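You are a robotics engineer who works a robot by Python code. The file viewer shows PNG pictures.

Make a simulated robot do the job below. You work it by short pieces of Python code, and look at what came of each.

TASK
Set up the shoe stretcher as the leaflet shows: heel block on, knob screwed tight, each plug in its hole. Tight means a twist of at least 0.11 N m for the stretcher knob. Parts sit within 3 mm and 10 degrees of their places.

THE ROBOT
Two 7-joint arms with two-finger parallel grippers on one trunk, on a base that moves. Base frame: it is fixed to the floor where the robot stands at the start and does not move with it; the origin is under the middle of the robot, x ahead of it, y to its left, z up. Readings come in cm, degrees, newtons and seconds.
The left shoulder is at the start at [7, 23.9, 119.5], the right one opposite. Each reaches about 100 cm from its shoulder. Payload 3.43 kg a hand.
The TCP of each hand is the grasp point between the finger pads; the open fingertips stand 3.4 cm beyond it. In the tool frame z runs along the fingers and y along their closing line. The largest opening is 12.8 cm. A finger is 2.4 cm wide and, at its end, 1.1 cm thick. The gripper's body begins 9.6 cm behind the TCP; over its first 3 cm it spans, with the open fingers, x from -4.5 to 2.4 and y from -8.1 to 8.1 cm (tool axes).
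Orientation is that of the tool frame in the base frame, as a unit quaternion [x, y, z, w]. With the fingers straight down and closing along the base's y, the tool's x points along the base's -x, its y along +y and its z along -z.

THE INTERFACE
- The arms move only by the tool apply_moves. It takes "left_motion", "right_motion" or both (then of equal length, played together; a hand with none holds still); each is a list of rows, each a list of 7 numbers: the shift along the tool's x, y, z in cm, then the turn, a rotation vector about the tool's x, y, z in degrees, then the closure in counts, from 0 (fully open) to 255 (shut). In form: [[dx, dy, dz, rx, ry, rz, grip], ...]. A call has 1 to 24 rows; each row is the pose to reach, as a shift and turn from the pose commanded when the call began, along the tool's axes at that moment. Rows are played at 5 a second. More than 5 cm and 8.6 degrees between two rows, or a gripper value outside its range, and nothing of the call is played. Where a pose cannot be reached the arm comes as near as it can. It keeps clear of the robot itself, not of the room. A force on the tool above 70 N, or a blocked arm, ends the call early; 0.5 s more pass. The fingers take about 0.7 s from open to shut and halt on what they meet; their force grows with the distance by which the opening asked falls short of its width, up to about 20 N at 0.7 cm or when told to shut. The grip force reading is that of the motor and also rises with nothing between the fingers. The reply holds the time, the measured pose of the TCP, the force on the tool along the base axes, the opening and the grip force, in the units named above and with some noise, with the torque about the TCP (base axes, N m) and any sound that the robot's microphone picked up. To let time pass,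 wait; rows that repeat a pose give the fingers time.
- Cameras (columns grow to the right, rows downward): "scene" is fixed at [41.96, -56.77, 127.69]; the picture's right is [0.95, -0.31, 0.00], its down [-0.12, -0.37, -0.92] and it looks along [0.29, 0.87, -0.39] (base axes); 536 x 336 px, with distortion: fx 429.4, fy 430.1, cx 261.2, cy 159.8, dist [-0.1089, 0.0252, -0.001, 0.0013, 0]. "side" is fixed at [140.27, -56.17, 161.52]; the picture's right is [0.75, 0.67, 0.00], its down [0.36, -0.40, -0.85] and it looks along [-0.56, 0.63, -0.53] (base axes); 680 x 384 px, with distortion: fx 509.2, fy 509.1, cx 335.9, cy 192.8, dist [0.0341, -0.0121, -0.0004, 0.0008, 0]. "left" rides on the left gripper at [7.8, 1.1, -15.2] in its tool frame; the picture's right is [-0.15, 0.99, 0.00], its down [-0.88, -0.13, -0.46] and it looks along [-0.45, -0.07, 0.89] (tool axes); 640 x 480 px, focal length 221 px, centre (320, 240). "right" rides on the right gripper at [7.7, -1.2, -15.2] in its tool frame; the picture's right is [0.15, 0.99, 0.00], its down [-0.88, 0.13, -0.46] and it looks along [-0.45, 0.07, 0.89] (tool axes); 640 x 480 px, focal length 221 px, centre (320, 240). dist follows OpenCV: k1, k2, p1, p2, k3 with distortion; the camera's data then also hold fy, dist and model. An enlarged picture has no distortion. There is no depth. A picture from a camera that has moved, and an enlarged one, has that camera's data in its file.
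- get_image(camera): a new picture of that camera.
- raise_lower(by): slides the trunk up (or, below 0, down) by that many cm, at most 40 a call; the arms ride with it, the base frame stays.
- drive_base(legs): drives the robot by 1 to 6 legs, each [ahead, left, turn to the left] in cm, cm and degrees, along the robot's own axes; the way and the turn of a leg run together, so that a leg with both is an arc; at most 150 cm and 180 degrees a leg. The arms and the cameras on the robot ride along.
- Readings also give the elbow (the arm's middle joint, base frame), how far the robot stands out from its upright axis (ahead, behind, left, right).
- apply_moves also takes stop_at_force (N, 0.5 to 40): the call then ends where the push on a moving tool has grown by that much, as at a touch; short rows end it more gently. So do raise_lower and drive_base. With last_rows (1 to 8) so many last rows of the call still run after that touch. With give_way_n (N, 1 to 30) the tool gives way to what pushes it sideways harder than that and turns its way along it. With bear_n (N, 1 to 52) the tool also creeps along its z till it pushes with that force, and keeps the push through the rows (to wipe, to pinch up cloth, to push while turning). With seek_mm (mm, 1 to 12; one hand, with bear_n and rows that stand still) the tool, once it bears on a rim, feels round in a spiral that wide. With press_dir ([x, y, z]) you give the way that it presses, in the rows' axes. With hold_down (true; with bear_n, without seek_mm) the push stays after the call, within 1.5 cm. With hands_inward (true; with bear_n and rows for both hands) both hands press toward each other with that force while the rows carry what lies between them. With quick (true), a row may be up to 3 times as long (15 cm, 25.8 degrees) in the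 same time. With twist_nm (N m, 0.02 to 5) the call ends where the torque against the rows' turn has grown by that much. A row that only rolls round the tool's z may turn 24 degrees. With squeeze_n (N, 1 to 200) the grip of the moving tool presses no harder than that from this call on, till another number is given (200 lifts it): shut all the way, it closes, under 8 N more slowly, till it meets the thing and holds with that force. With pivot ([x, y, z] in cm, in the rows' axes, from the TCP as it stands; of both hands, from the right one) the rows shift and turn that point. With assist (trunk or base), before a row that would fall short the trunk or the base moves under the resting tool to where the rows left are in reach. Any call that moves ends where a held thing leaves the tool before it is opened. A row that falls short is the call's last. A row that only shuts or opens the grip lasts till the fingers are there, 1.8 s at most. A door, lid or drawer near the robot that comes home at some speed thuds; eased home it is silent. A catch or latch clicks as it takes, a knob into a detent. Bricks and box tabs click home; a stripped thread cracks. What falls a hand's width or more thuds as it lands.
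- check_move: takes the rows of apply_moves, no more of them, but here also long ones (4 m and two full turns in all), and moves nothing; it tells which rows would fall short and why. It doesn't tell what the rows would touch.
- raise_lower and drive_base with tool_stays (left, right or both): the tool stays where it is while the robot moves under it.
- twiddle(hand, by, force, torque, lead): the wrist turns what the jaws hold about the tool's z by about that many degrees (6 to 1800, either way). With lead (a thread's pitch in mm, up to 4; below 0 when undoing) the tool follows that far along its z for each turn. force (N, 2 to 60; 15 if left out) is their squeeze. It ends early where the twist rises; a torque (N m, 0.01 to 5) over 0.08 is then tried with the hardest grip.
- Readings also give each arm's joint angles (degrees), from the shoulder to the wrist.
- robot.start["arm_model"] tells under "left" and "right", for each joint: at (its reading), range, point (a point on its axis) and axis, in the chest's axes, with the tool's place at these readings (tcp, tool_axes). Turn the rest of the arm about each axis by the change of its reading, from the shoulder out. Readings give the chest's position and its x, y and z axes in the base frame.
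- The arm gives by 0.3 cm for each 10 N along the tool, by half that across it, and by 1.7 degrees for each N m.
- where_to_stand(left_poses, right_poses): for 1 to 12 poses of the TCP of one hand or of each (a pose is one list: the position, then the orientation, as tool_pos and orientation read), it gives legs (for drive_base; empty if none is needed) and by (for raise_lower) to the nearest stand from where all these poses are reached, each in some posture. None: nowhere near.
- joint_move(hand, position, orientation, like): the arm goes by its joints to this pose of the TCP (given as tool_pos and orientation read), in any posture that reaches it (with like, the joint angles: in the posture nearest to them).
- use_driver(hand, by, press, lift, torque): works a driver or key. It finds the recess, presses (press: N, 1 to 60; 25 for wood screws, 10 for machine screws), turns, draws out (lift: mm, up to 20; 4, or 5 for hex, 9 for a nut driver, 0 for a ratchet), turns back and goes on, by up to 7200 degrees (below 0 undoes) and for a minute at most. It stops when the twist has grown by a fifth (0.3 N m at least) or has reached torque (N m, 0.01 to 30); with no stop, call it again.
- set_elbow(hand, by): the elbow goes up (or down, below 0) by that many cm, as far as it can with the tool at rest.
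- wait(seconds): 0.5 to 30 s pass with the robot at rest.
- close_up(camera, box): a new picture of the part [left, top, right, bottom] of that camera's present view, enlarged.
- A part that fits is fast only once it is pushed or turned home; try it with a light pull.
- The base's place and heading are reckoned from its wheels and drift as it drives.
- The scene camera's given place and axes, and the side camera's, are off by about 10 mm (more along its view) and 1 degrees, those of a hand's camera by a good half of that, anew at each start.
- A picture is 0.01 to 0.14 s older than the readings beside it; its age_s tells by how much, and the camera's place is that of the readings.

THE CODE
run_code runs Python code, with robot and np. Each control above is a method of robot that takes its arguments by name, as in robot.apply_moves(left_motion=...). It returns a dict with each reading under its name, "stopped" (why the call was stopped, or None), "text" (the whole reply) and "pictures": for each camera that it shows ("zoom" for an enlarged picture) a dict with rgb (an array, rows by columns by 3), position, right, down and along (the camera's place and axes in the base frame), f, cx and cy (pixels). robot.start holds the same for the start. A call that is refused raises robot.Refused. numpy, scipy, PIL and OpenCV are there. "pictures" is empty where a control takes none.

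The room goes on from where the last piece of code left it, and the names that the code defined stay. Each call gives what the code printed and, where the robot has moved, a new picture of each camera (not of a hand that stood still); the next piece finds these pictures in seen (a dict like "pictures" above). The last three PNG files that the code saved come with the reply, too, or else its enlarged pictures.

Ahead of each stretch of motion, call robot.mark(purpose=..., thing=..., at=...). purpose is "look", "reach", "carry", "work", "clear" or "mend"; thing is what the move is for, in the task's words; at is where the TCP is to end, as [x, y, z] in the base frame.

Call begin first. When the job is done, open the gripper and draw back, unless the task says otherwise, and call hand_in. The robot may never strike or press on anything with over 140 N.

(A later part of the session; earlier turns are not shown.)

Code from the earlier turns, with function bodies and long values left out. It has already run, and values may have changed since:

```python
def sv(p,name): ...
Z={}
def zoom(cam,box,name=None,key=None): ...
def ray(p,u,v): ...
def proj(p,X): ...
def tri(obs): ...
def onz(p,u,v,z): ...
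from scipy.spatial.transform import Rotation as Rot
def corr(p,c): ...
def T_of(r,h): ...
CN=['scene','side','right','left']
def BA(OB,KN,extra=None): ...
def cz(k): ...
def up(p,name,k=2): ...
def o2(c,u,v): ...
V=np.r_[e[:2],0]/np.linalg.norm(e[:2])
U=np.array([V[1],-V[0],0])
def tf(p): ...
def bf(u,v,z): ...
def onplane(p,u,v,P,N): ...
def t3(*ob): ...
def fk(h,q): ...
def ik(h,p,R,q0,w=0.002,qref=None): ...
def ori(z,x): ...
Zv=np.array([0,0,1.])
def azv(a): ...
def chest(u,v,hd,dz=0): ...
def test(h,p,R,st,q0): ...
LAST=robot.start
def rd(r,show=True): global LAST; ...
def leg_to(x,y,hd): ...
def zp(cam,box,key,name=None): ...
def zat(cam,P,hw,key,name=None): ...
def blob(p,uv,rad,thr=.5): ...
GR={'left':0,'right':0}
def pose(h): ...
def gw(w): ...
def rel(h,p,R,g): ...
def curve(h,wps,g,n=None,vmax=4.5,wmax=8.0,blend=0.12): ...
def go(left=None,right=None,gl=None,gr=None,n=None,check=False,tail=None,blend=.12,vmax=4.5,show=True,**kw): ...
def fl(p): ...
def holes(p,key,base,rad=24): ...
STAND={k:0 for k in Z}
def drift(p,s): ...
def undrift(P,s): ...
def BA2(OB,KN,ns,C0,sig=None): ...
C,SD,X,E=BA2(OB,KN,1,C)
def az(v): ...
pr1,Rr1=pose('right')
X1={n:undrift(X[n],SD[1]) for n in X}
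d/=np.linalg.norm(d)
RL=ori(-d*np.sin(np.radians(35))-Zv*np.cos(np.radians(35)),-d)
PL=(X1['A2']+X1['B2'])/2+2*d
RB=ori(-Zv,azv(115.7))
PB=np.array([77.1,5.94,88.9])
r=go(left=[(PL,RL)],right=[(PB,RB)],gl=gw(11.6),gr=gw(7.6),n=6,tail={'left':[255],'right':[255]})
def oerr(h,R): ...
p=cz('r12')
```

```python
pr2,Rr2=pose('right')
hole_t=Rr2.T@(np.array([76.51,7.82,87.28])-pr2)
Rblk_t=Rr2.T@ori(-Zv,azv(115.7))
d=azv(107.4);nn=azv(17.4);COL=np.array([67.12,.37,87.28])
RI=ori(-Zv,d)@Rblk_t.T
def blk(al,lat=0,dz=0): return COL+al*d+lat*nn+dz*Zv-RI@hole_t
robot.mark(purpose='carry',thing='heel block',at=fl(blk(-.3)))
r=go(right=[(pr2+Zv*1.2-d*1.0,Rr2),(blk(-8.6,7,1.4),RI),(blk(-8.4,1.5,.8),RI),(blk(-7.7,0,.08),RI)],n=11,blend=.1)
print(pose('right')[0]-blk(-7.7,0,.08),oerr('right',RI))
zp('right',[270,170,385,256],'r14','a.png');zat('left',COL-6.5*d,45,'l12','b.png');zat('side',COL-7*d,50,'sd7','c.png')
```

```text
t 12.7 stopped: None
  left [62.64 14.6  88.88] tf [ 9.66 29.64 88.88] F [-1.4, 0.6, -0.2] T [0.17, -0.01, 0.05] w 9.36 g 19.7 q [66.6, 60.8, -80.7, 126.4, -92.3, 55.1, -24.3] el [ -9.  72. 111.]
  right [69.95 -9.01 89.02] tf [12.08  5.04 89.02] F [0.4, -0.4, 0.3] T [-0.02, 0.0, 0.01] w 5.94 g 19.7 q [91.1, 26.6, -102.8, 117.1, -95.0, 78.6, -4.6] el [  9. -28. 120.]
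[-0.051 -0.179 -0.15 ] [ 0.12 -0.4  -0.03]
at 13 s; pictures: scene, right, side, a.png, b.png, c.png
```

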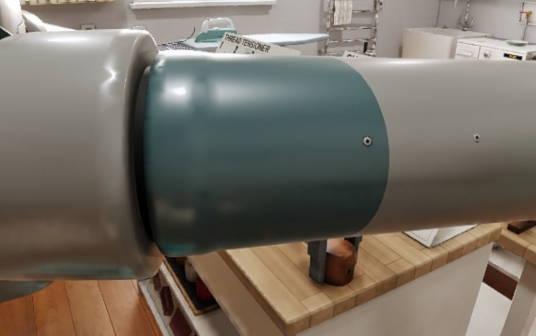

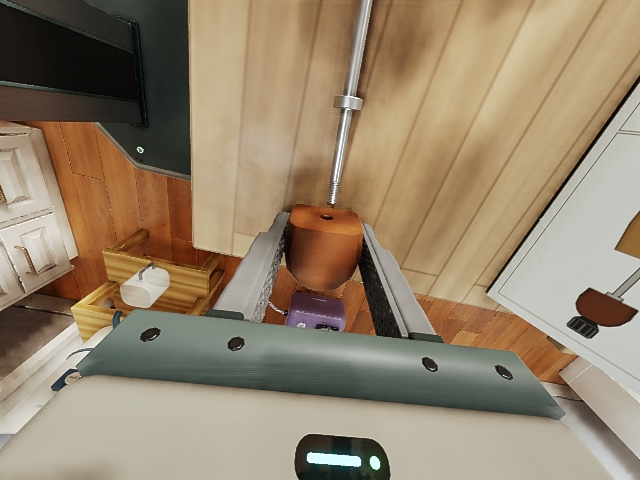

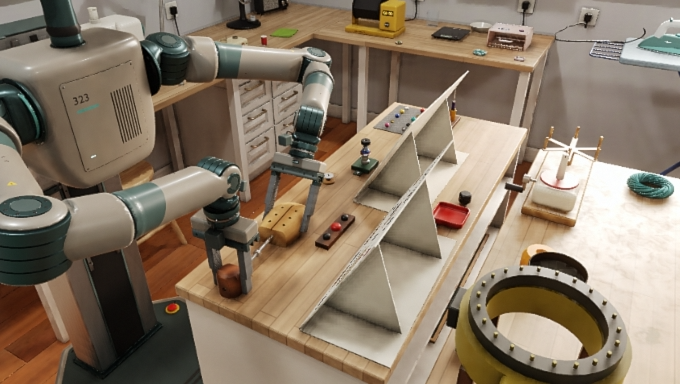

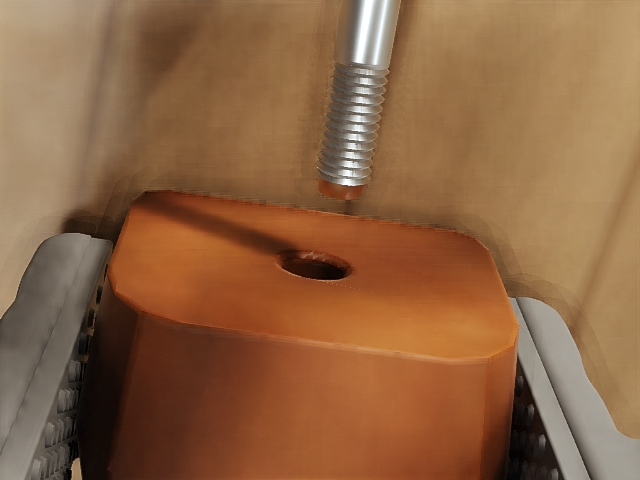

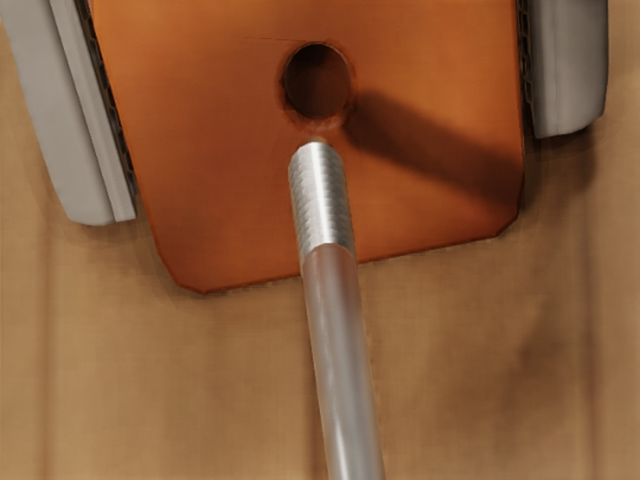

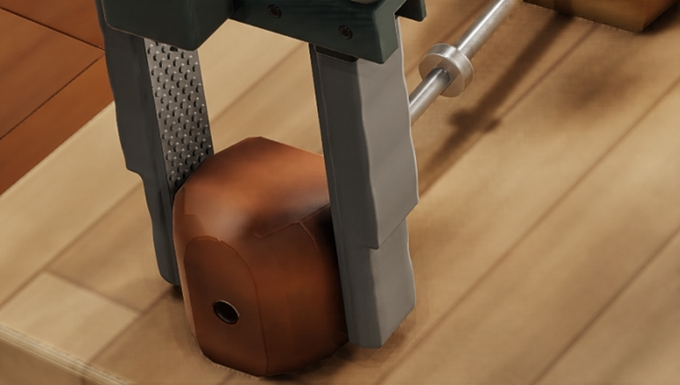

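```python
def rodf(P,o=None): 
    e=np.array(P)-(COL if o is None else o);return np.array([e@d,e@nn,e[2]]).round(3)
h,e=tri([(cz('r14'),314,265),(cz('l12'),317,84)]);print('hole',rodf(h),e)
t,e=tri([(cz('r14'),343,186),(cz('l12'),315,162)]);print('tip',rodf(t),e)
t,e=tri([(cz('r14'),362,72),(cz('l12'),328,266)]);print('thread start',rodf(t),e)
for k,uvs in(('r14',[(314,265),(343,186),(362,72),(374,5)]),('l12',[(317,84),(315,162),(328,266),(355,470)])):
    print(k,[rodf(onz(cz(k),*q,87.28)) for q in uvs])
```

```text
hole [-7.535 -0.121  0.211] [0.02, 0.02]
tip [-6.342  0.072  0.186] [0.01, 0.01]
thread start [-4.795  0.079  0.091] [0.0, 0.0]
r14 [array([-7.613, -0.126,  0.   ]), array([-6.399,  0.095,  0.   ]), array([-4.814,  0.089,  0.   ]), array([-3.941,  0.097,  0.   ])]
l12 [array([-7.827, -0.088,  0.   ]), array([-6.585,  0.078,  0.   ]), array([-4.906,  0.082,  0.   ]), array([-1.709,  0.07 ,  0.   ])]
at 13 s; pictures: none, as the robot has not moved
```

```python
p0,R0=pose('right')
robot.mark(purpose='work',thing='heel block',at=fl(p0+7.3*d+.19*nn))
rows=[rel('right',p0+a*d+.19*nn+.03*Zv,R0,255) for a in (.3,.7,1.1,1.5,2,2.5,3,3.5,4,4.5,5,5.5,6,6.5,6.85,7.15,7.4,7.65,7.9)]
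r=rd(robot.apply_moves(right_motion=rows,stop_at_force=9));print(r['text'][:700])
print(rodf(pose('right')[0]+pose('right')[1]@hole_t))
zp('right',[270,150,385,236],'r15','a.png');zat('left',COL,60,'l13','b.png');zat('side',COL-4*d,50,'sd8','c.png')
```

```text
t 15.0 stopped: stopped in row 10 (right hand): the held thing left the tool; the commanded pose is now the measured one
  left [62.66 14.36 88.89] tf [ 9.63 29.4  88.89] F [2.3, -5.8, 0.8] T [0.05, -0.09, 0.01] w 9.36 g 20.1 q [66.6, 60.6, -80.7, 126.4, -92.3, 55.0, -24.2] el [ -9.  72. 111.]
  right [68.96 -5.46 89.03] tf [11.82  8.72 89.03] F [-1.9, 7.3, -0.9] T [0.03, 0.05, 0.0] w 0.72 g 20.1 q [90.5, 21.9, -101.8, 114.7, -94.6, 79.0, -2.4] el [ 10. -25. 119.]
time: 15.0
left_tool_pos: [62.66, 14.36, 88.89]
left_orientation: [0.766, -0.568, 0.242, 0.18]
left_ft_force: [2.3, -5.8, 0.8]
left_torque: [0.05, -0.09, 0.01]
left_width: 9.36
left_gripper_force: 20.1
left_joint angles: [66.6, 60.6, -80.7, 126.4, -92.3, 55.0, -24.2]
left_elbow: [35.63, 52.07, 110.62]
right_tool_pos: [68.96, -5.46, 89.03]
right_orientation: [0.592, 0.806, 0.0, -0.001]
right_ft_force: [-1.9, 7.3, -0.9]
right_torque: [0.03, 0.05, 0.0]
right_width: 0.72
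right_gripper_force: 20.1
right_joint angles: [90.5, 21.9, -101.8, 114.7, -94.6, 79.0, -2.4]
right_elbow: [74.12, -38.58, 119.35]
right joints allow a turn about the tool's z of: [170.0, -170.0]
trunk travel left (down, up): [-6
[-4.169  0.016 -0.056]
at 17 s; pictures: scene, right, side, a.png, b.png, c.png
```

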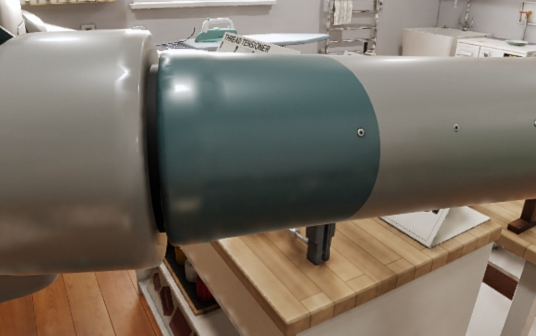

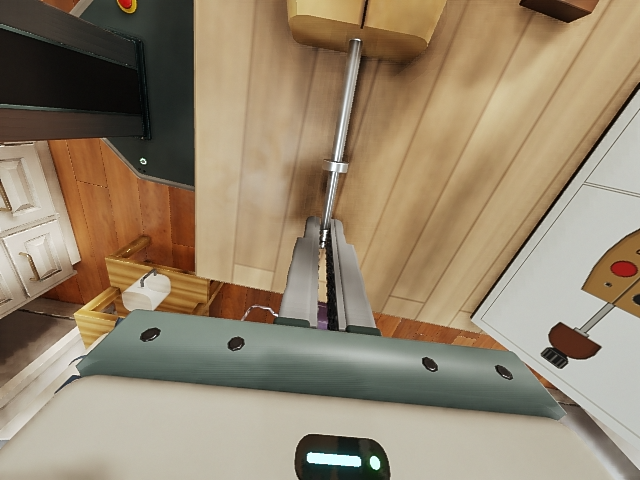

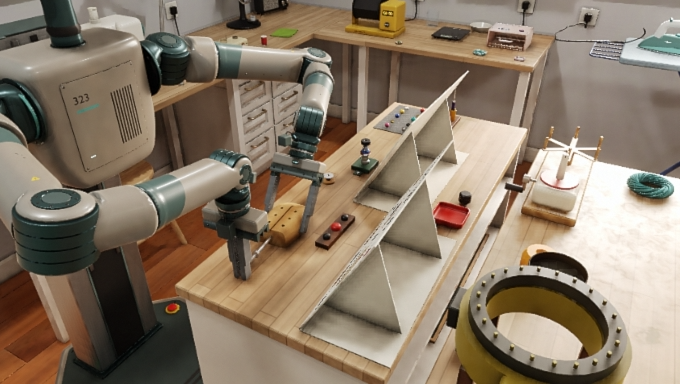

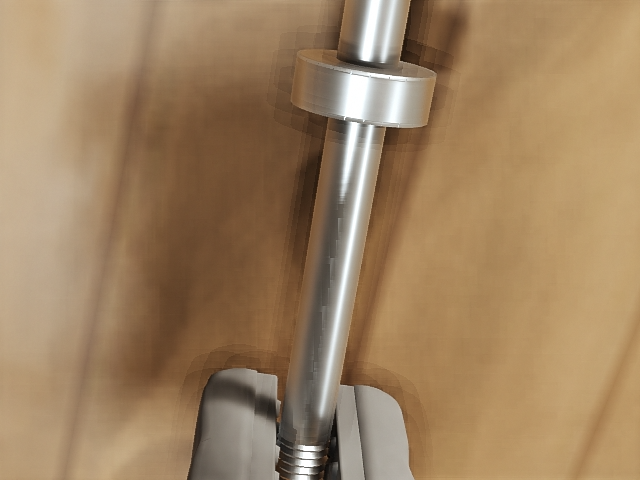

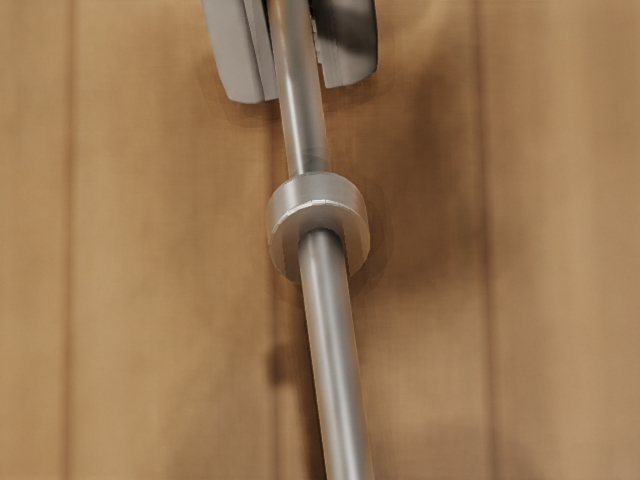

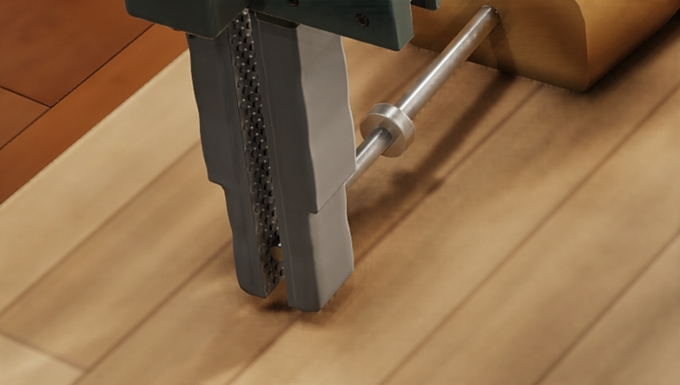

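```python
print(r['text'][600:])
G={c:robot.get_image(camera=c)['pictures'][c] for c in CN}
zp('right',[180,240,440,340],'r16','a.png');up(G['left'],'b.png');zp('left',[200,0,480,110],'l14','c.png')
```

```text
]
right joints allow a turn about the tool's z of: [170.0, -170.0]
trunk travel left (down, up): [-67.7, 26.3]
robot x, y, heading: [19.61, -12.06, 11.9]
stands out: [56.6, 29.9, 67.1, 43.7]
chest position: [20.07, -11.87, 119.67]
chest axes: [[0.9787, 0.2052, -0.0041], [-0.2052, 0.9787, -0.001], [0.0038, 0.0018, 1.0]]
heard: thud
stopped in row 10 (right hand): the held thing left the tool; the commanded pose is now the measured one
at 17 s; pictures: a.png, b.png, c.png
```

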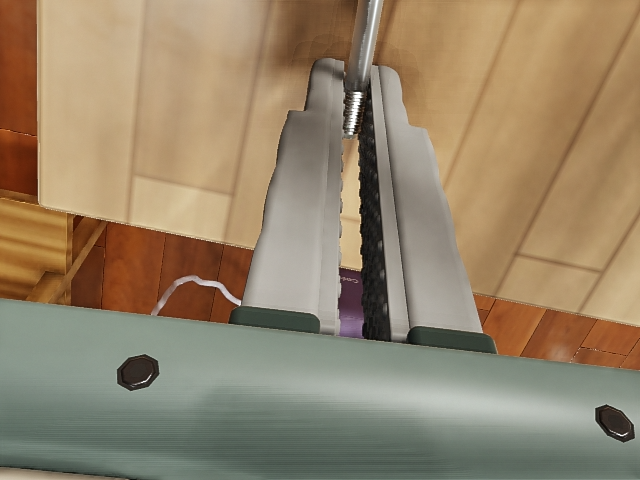

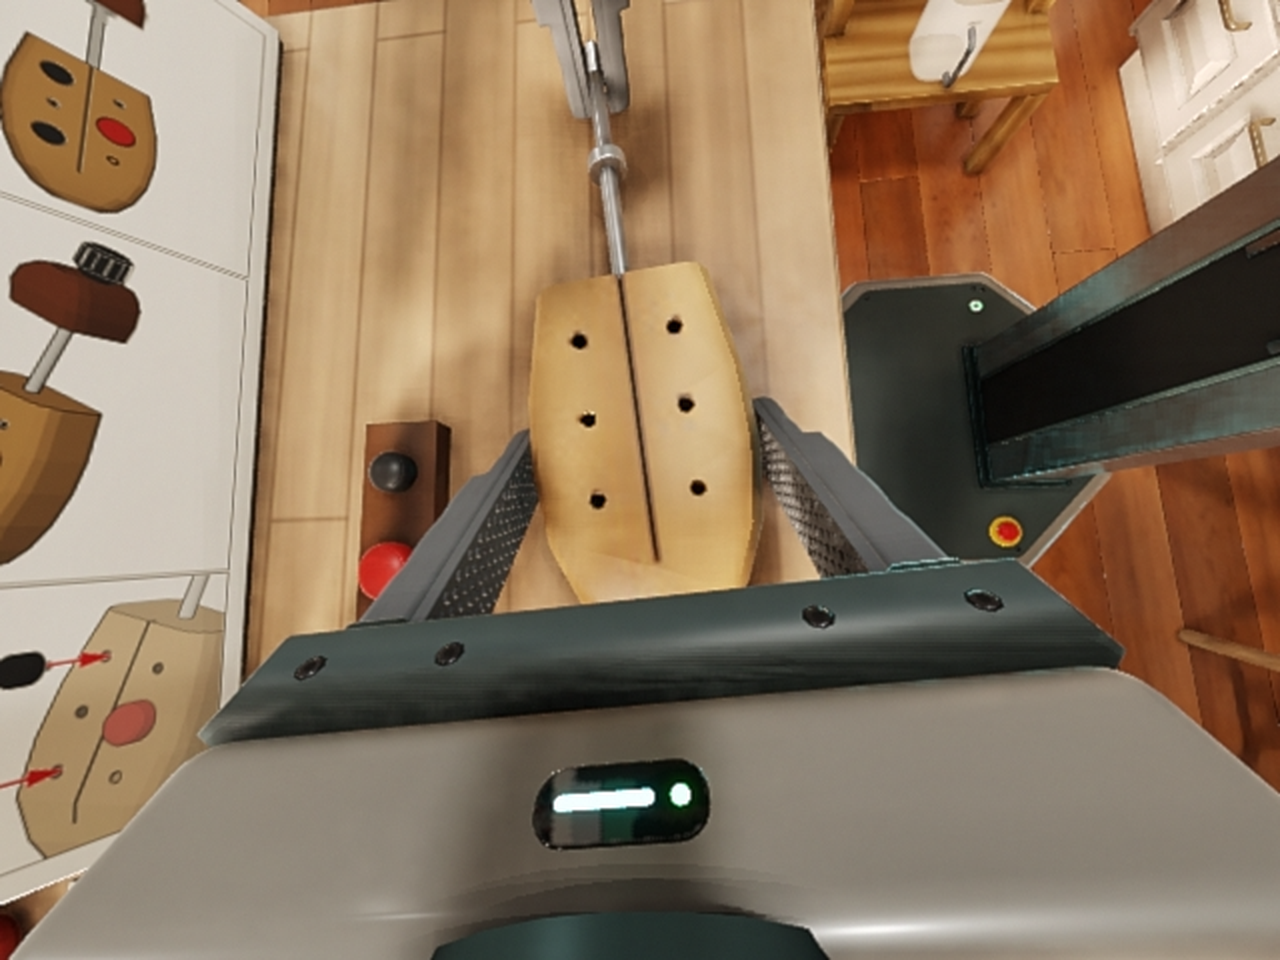

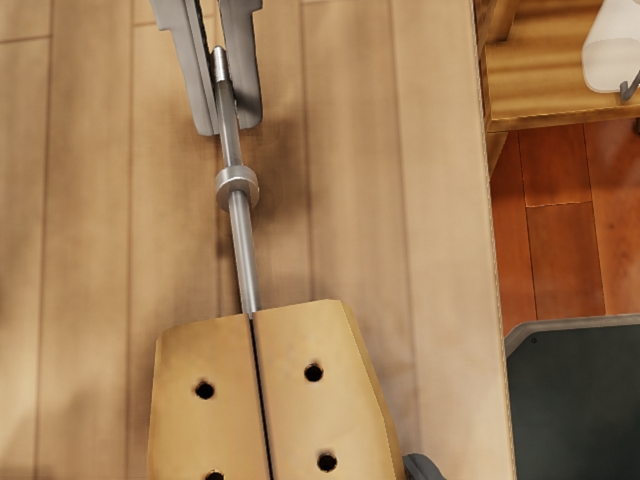

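```python
pR,R0=pose('right');pLh,RL0=pose('left')
tR=bf(12,-14,102)
robot.mark(purpose='mend',thing='heel block',at=fl(tR))
M={}
GR['left']=GR['right']=0
n=10
M['right_motion']=[[0,0,0,0,0,0,gw(8.4)]]+[r_[:6]+[gw(8.4)] for r_ in curve('right',[(pR+Zv*6-d*3,R0),(tR,R0)],0,n)]
M['left_motion']=[[0,0,0,0,0,0,0]]+curve('left',[(pLh-RL0[:,2]*9,RL0),(pLh-RL0[:,2]*11+Zv*8-U*4,RL0)],0,n)
r=rd(robot.apply_moves(**M));GR['right']=gw(8.4)
print(r['text'][-200:])
```

```text
t 21.1 stopped: None
  left [ 56.9   19.64 105.88] tf [  5.05  35.72 105.88] F [-1.9, 0.0, -0.2] T [0.03, 0.0, 0.02] w 12.78 g 0.1 q [79.9, 73.0, -67.6, 133.4, -68.7, 69.3, -25.8] el [-16.  76. 118.]
  right [ 73.82 -27.86 101.67] tf [ 12.09 -14.2  101.67] F [0.7, -0.6, 0.2] T [0.02, -0.03, 0.01] w 8.42 g 0.1 q [102.5, 54.0, -96.4, 123.2, -82.0, 88.9, -27.1] el [ -3. -44. 126.]
, heading: [19.61, -12.06, 11.9]
stands out: [56.6, 29.9, 71.7, 63.9]
chest position: [19.94, -11.95, 119.91]
chest axes: [[0.9787, 0.2052, -0.0033], [-0.2052, 0.9787, -0.0004], [0.0032, 0.0011, 1.0]]
at 21 s; pictures: scene, right, left, side
```

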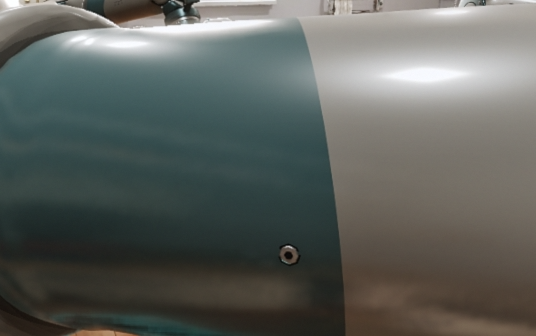

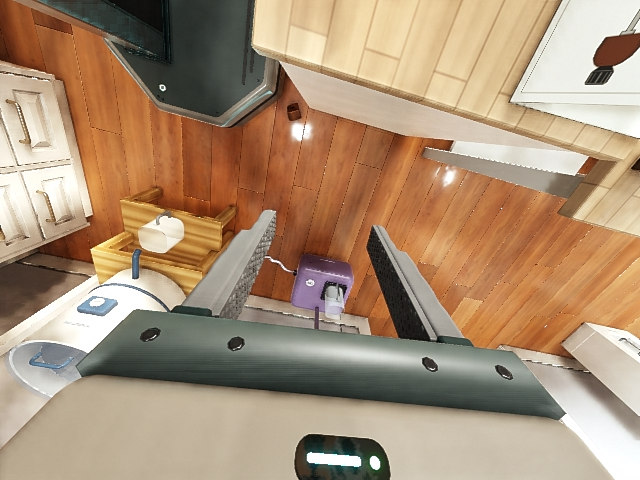

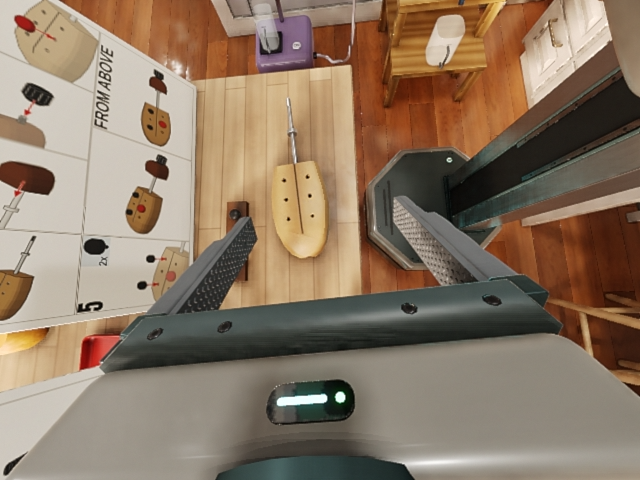

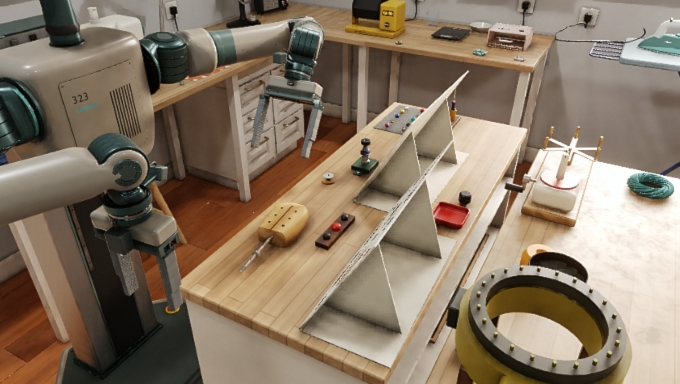

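```python
p=zp('right',[270,92,320,130],'r17','a.png');STAND['r17']=1
print(tf(onz(p,320,240,2.7)))
g=corr(robot.get_image(camera='right')['pictures']['right'],C['right']);Z['g1']=g
for nm,u,v,z in[('cab corner',311,107,0),('cab back',405,135,0),('base corner',277,92,20),('base c2',228,127,20),('stool leg',236,205,0),('stool leg2',160,188,0),('stool step',120,200,45),('stool step',222,222,45),('steamer',300,254,15),('steamer',352,262,15),('cupboard',92,215,0),('cupboard',62,80,80),('wall',250,295,0),('wall',368,318,0),('other tab',560,215,85),('otherleg',424,155,0),('white',565,345,0)]:
    print(nm,tf(onz(g,u,v,z)).round(0))
g2=corr(robot.get_image(camera='left')['pictures']['left'],C['left'])
up(g,'b.png');up(g2,'c.png')
for nm,u,v,z in[('stool leg',387,107,0),('stool leg2',457,99,0),('cupboard',530,105,0),('round stool',548,303,0),('round stool',606,372,0)]: print(nm,tf(onz(g2,u,v,z)).round(0))
for nm,u,v,z in[('bench leg',490,402,0),('bench leg2',130,675,0),('round stool leg',372,487,0),('bench leg3',362,358,0),('drawers',608,272,0),('round stool seat',290,335,60)]: print(nm,tf(onz(*o2('side',u,v),z)).round(0))
```

```text
[-3.404 -2.576  2.7  ]
cab corner [3. 1. 0.]
cab back [49.  1.  0.]
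base corner [-9.  1. 20.]
base c2 [-26. -15.  20.]
stool leg [-26. -54.   0.]
stool leg2 [-66. -55.  -0.]
stool step [-50. -43.  45.]
stool step [-17. -43.  45.]
steamer [ 13. -67.  15.]
steamer [ 42. -65.  15.]
cupboard [-105.  -80.   -0.]
cupboard [-26.  -9.  80.]
wall [ -12. -116.   -0.]
wall [  72. -116.    0.]
other tab [47. -9. 85.]
otherleg [62. -5.  0.]
white [ 228. -104.    0.]
stool leg [-27. -56.  -0.]
stool leg2 [-67. -58.   0.]
cupboard [-105.  -50.   -0.]
round stool [-99.  58.   0.]
round stool [-119.   89.    0.]
bench leg [-96. 132.   0.]
bench leg2 [-96.  16.   0.]
round stool leg [-97.  86.   0.]
bench leg3 [-145.  133.    0.]
drawers [-112.  220.    0.]
round stool seat [-84.  63.  60.]
at 21 s; pictures: a.png, b.png, c.png
```

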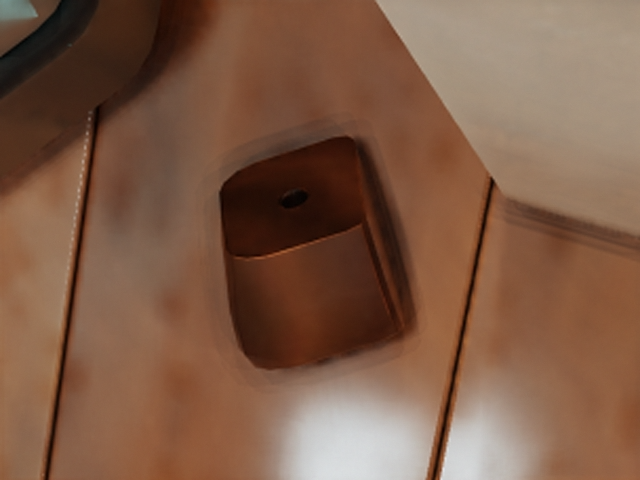

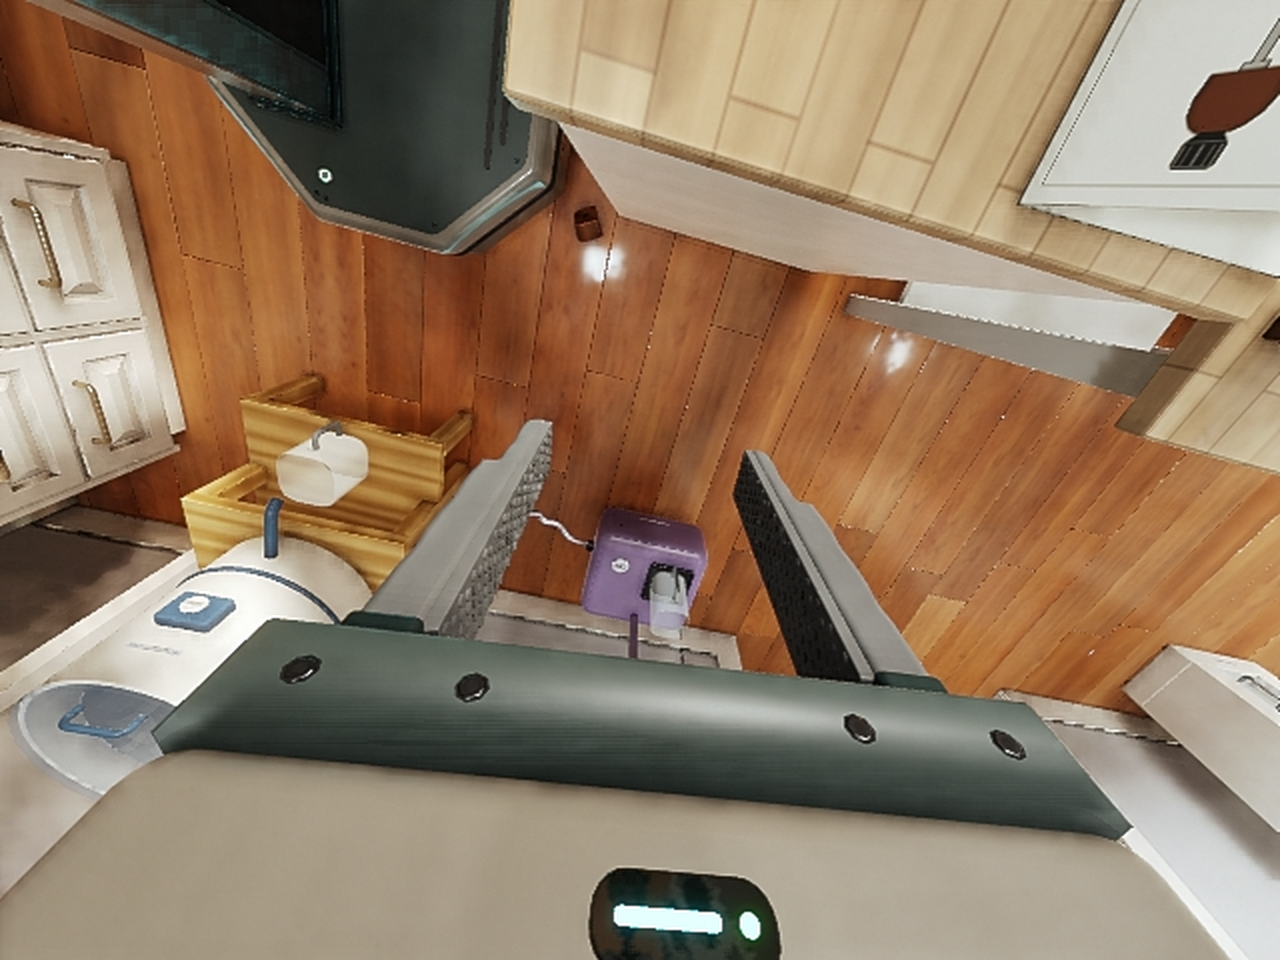

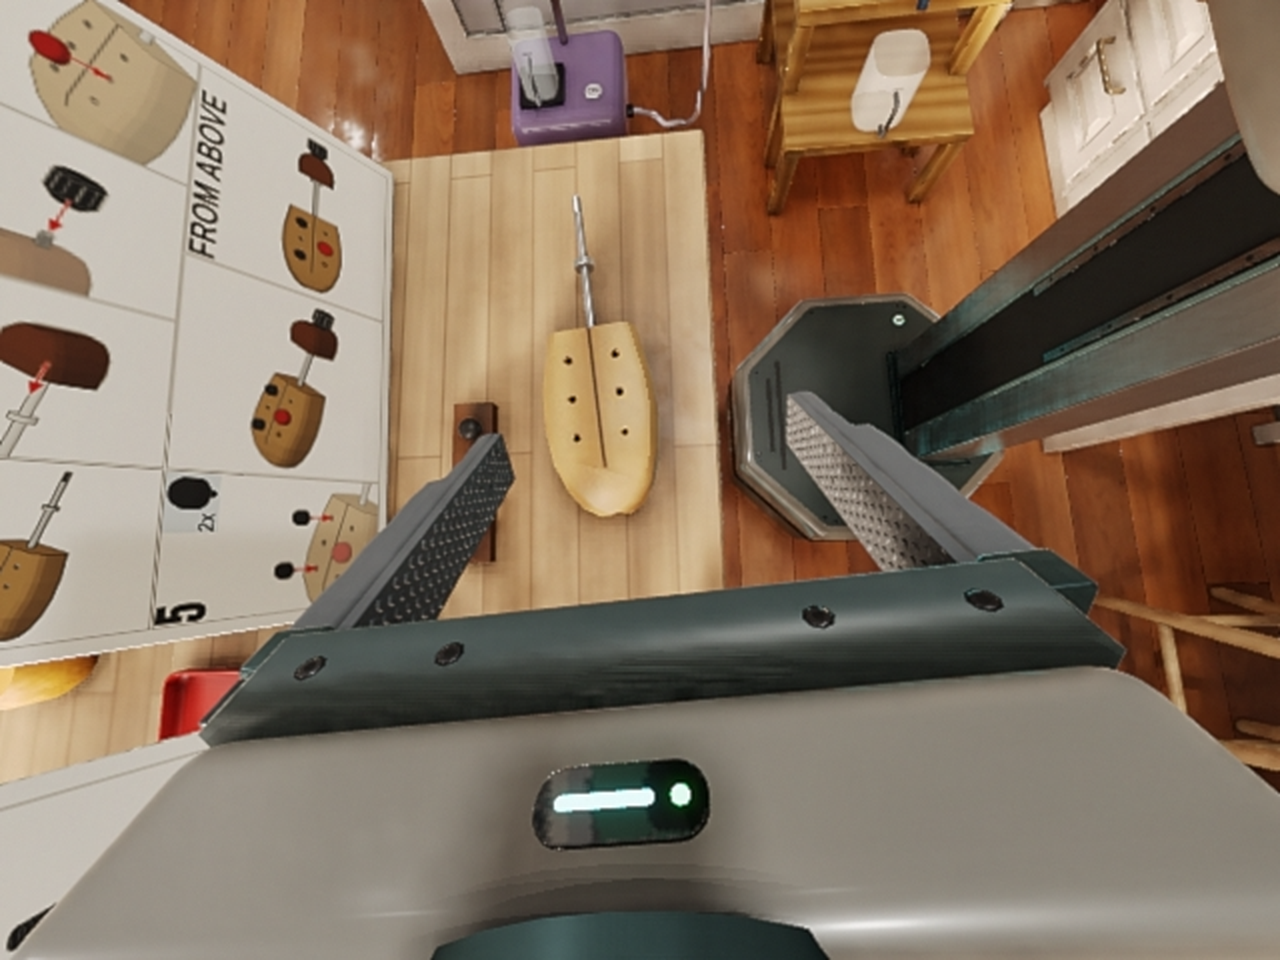

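```python
p=cz('r17')
a=onz(p,236,257,6);b=onz(p,362,224,6);hdir=(a-b)/np.linalg.norm(a-b);print(tf(a),tf(b),np.linalg.norm(a-b),az(hdir)-11.58)
print('hole',tf(onz(p,292,199,4.5)),'centre',tf(onz(p,312,256,3.1)))
BF=onz(p,312,256,3.1)
def floorR(hdir,lean):
    bk=np.cross(Zv,hdir)   # horizontal, toward the block's back
    z=-(bk*np.sin(np.radians(lean))+Zv*np.cos(np.radians(lean)));return ori(z,bk)
RF=floorR(hdir,45);print('tool z',RF[:,2]@U,RF[:,2]@V)
q0=LAST['right_joint angles']
for st in[(-50,-6,14,-52),(-50,-6,14,-40),(-48,-8,15,-55),(-52,-4,12,-58)]:
    print(st)
    for q in (q0,[40,30,-60,70,-60,60,90]): test('right',BF-RF[:,2]*2.5,RF,st,q)
print('pre');test('right',BF-RF[:,2]*25+Zv*52,RF,(-50,-6,14,0),[40,30,-60,70,-60,60,90])
zp('side',[60,150,200,300],'sd9','a.png');up(robot.get_image(camera='side')['pictures']['side'],'b.png')
```

```text
[-5.719 -3.879  6.   ] [-1.721 -1.862  6.   ] 4.477903924167933 -153.23659568801693
hole [-4.371 -1.666  4.5  ] centre [-3.536 -3.136  3.1  ]
tool z -0.31845021668311446 0.6313394170289682
(-50, -6, 14, -52)
right [  61.   33. -123.   81.  -30.   24.   68.] 0.0 elbow [ -1. -40.  48.] wrist [  5. -20.  22.]
right [ 33.  36. -72.  81. -82.  50.  95.] 0.0 elbow [-12. -44.  37.] wrist [  5. -20.  22.]
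(-50, -6, 14, -40)
right [  40.   24. -100.   51.  -42.   40.   61.] 0.0 elbow [ -9. -35.  48.] wrist [  5. -20.  22.]
right [ 29.  23. -70.  51. -73.  51.  70.] 0.0 elbow [-14. -36.  44.] wrist [  5. -20.  22.]
(-48, -8, 15, -55)
right [  68.   32. -131.   89.  -21.   16.   65.] 0.0 elbow [  3. -40.  48.] wrist [  5. -20.  22.]
right [ 32.  38. -71.  89. -88.  49. 105.] 0.0 elbow [-10. -47.  35.] wrist [  5. -20.  22.]
(-52, -4, 12, -58)
right [  69.   35. -126.   87.  -31.   26.   72.] 0.0 elbow [ -3. -41.  47.] wrist [  5. -20.  22.]
right [ 37.  39. -71.  87. -82.  55. 100.] 0.0 elbow [-13. -45.  34.] wrist [  5. -20.  22.]
pre
right [ 39.  56. -63.  92. -71.  64.  94.] 0.0 elbow [-12. -56. 100.] wrist [ 12. -34.  89.]
at 21 s; pictures: a.png, b.png
```

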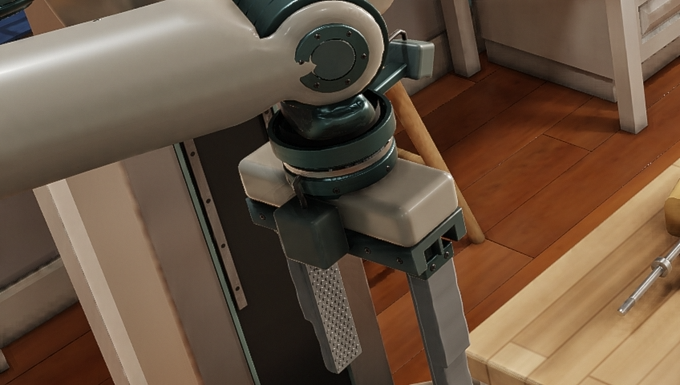

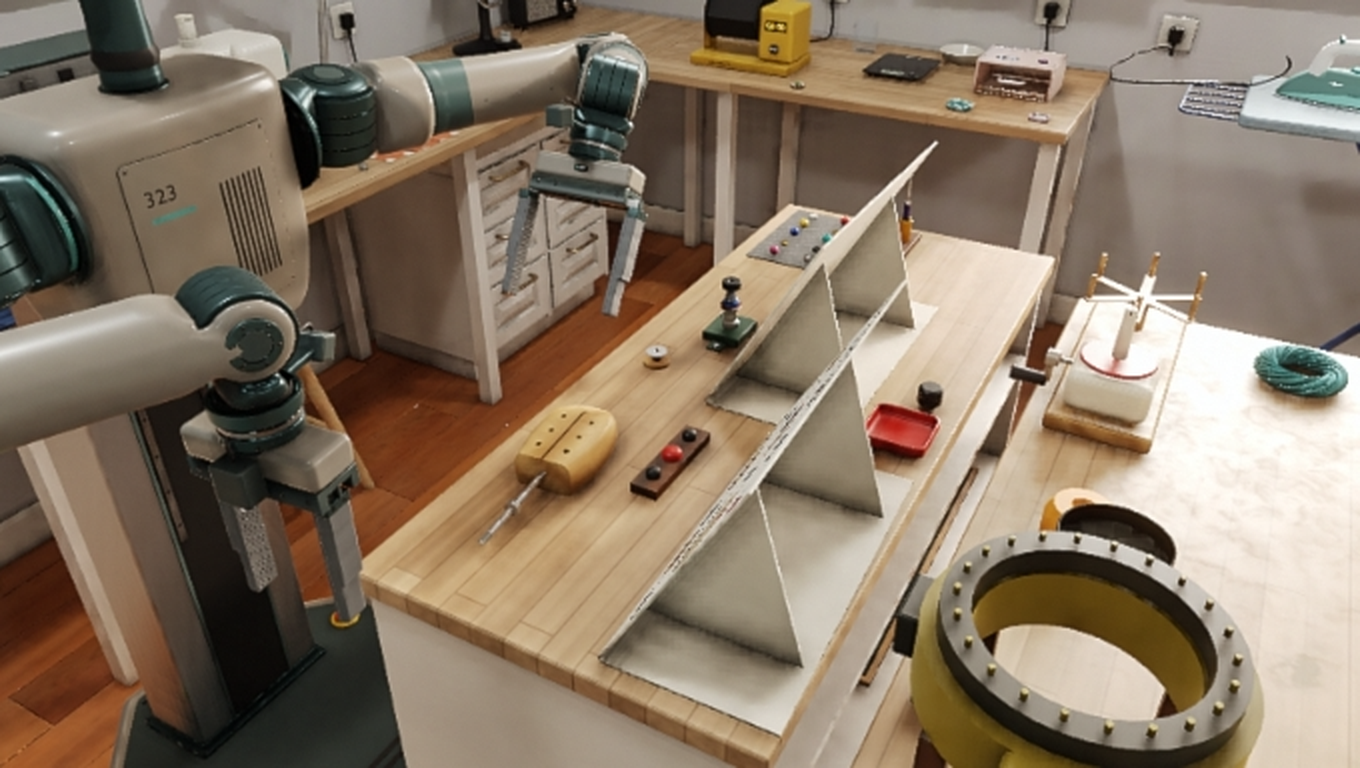

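```python
robot.mark(purpose='mend',thing='heel block',at=fl(BF-RF[:,2]*2.5))
A=bf(-50,-6,0)
r=rd(robot.drive_base(legs=[leg_to(A[0],A[1],11.58+14)]));print(r['robot x, y, heading'])
bk=np.cross(Zv,hdir)
Rm=Rot.from_rotvec(-hdir*0).as_matrix()@ori(-(bk*np.sin(np.radians(20))+Zv*np.cos(np.radians(20))),azv(11.58+25))
W=[(bf(5,-21,82),Rm),(BF-RF[:,2]*22+Zv*40,RF)]
M=go(right=W,gr=gw(8.2),n=24,blend=.04,check=True)
print(np.abs(np.diff(np.array(M['right_motion'])[:,:3],axis=0)).max())
```

```text
t 23.5 stopped: None
  left [ 39.68   7.57 105.88] tf [-14.24  27.36 105.88] F [0.3, 1.2, 0.5] T [0.0, -0.01, 0.01] w 12.78 g 0.2 q [80.0, 72.9, -67.6, 133.4, -68.9, 69.5, -25.6] el [-44.  61. 119.]
  right [ 67.61 -34.55 101.81] tf [  4.66 -19.51 101.81] F [0.5, 0.7, 0.3] T [0.0, 0.01, 0.01] w 8.42 g 0.1 q [102.5, 54.0, -96.4, 123.1, -82.1, 88.9, -27.1] el [ -3. -53. 126.]
[11.31, -32.29, 25.7]
every row is in reach
1.983036672298148
at 24 s; pictures: scene, right, left, side
```

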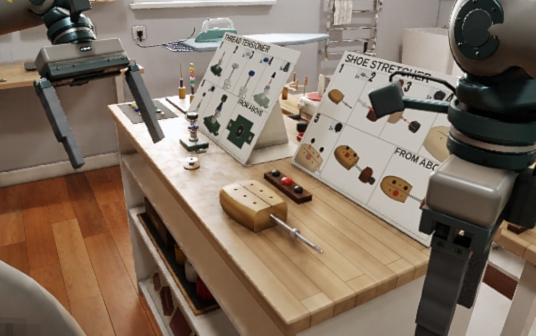

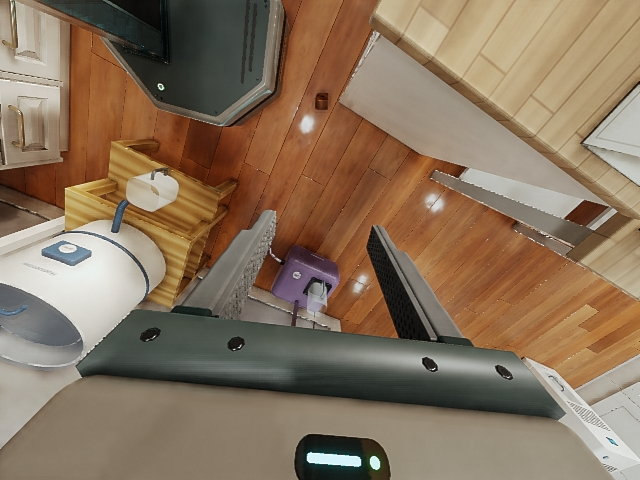

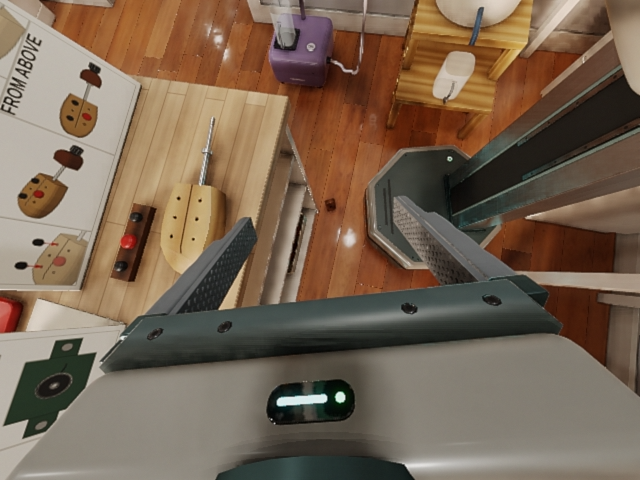

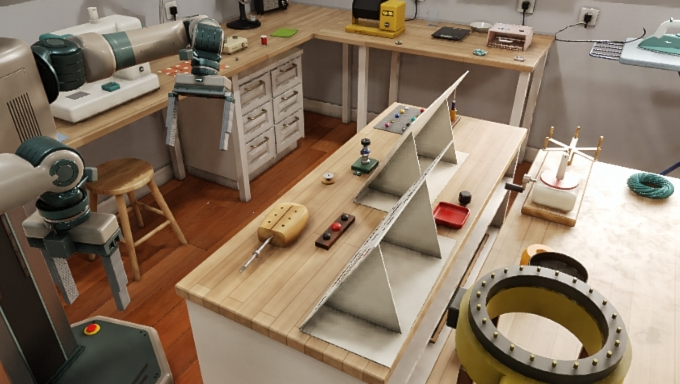

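```python
zp('left',[310,190,350,220],'l15','a.png');zp('right',[301,86,341,116],'r18','b.png')
r=go(right=W,gr=gw(8.2),n=24,blend=.04)
print(pose('right')[0]-W[-1][0],oerr('right',RF),r['chest position'])
```

```text
t 29.2 stopped: None
  left [ 39.66   7.53 105.9 ] tf [-14.27  27.32 105.9 ] F [-0.5, 0.3, -0.8] T [-0.01, 0.02, 0.03] w 12.78 g 0.1 q [79.9, 73.0, -67.7, 133.5, -69.0, 69.4, -25.7] el [-44.  61. 119.]
  right [ 66.08 -32.62  58.64] tf [  3.55 -17.31  58.64] F [-0.8, -0.7, 0.7] T [-0.01, -0.02, -0.02] w 8.2 g 0.0 q [50.7, 45.4, -99.0, 71.9, -46.5, 46.3, 68.2] el [ -6. -49.  99.]
[ 0.139 -0.267 -0.016] [-0.19 -0.03  0.17] [11.43, -32.21, 119.95]
at 29 s; pictures: scene, right, side, a.png, b.png
```

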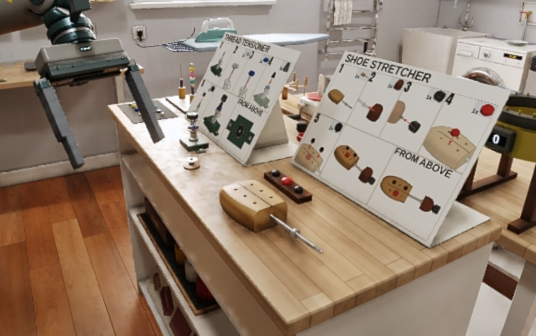

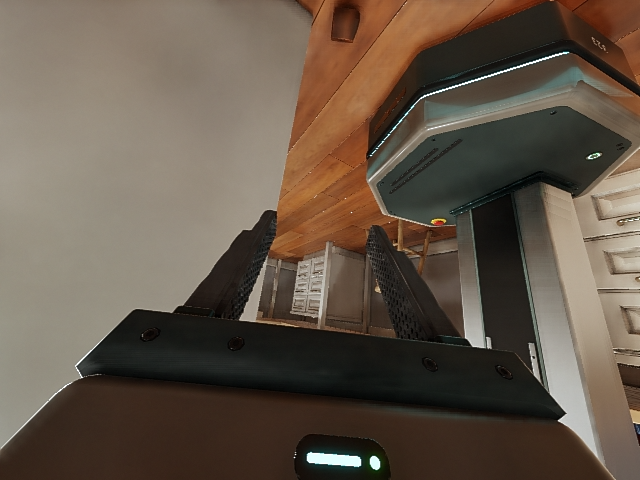

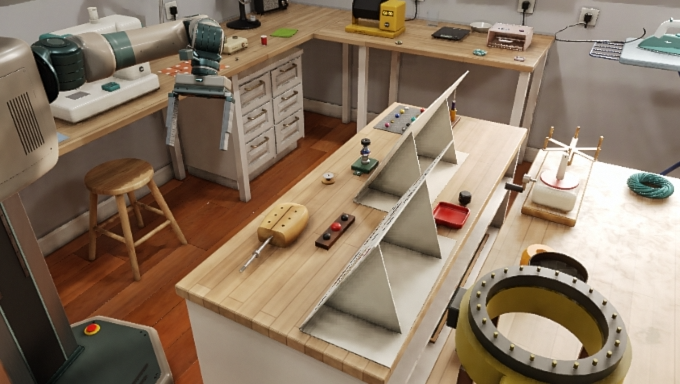

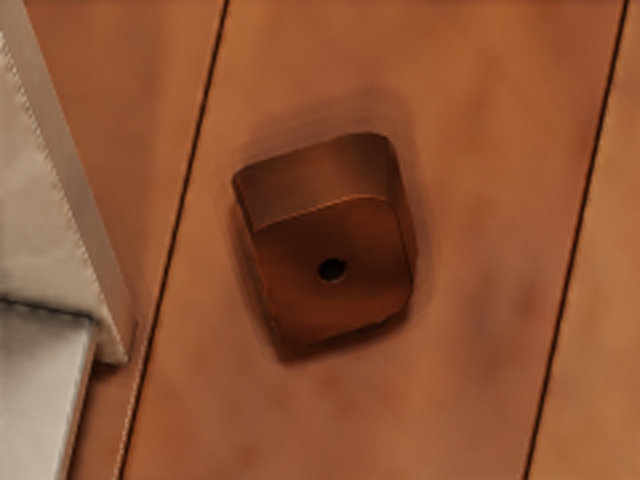

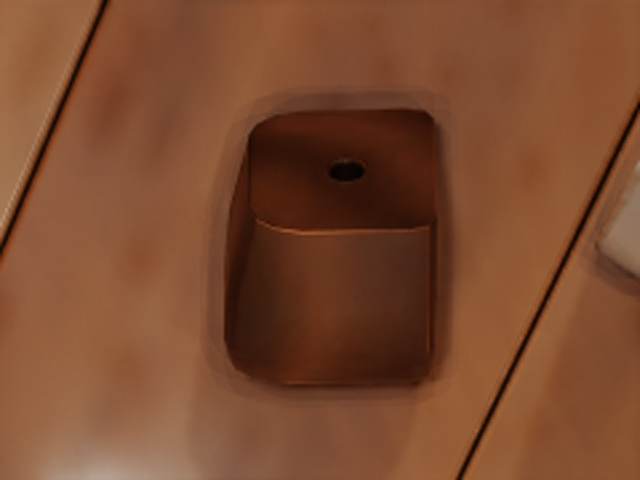

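```python
zat('right',BF,40,'r19')
r=rd(robot.raise_lower(by=-40))
zat('right',BF,48,'r20','a.png');zat('left',BF,28,'l16','b.png');sv(Z['r19'],'c.png')
```

```text
t 34.4 stopped: None
  left [39.55  7.51 65.81] tf [-14.38  27.32  65.81] F [0.1, 0.8, 0.3] T [-0.01, 0.0, -0.05] w 12.78 g 0.1 q [80.5, 72.9, -68.0, 133.2, -68.6, 69.6, -25.7] el [-44.  61.  79.]
  right [ 65.95 -32.34  18.6 ] tf [  3.48 -17.01  18.6 ] F [0.3, -0.4, -0.1] T [0.01, 0.02, -0.02] w 8.2 g 0.1 q [51.3, 45.4, -99.6, 72.3, -46.4, 46.0, 68.6] el [ -7. -49.  59.]
at 34 s; pictures: scene, right, left, side, a.png, b.png, c.png
```

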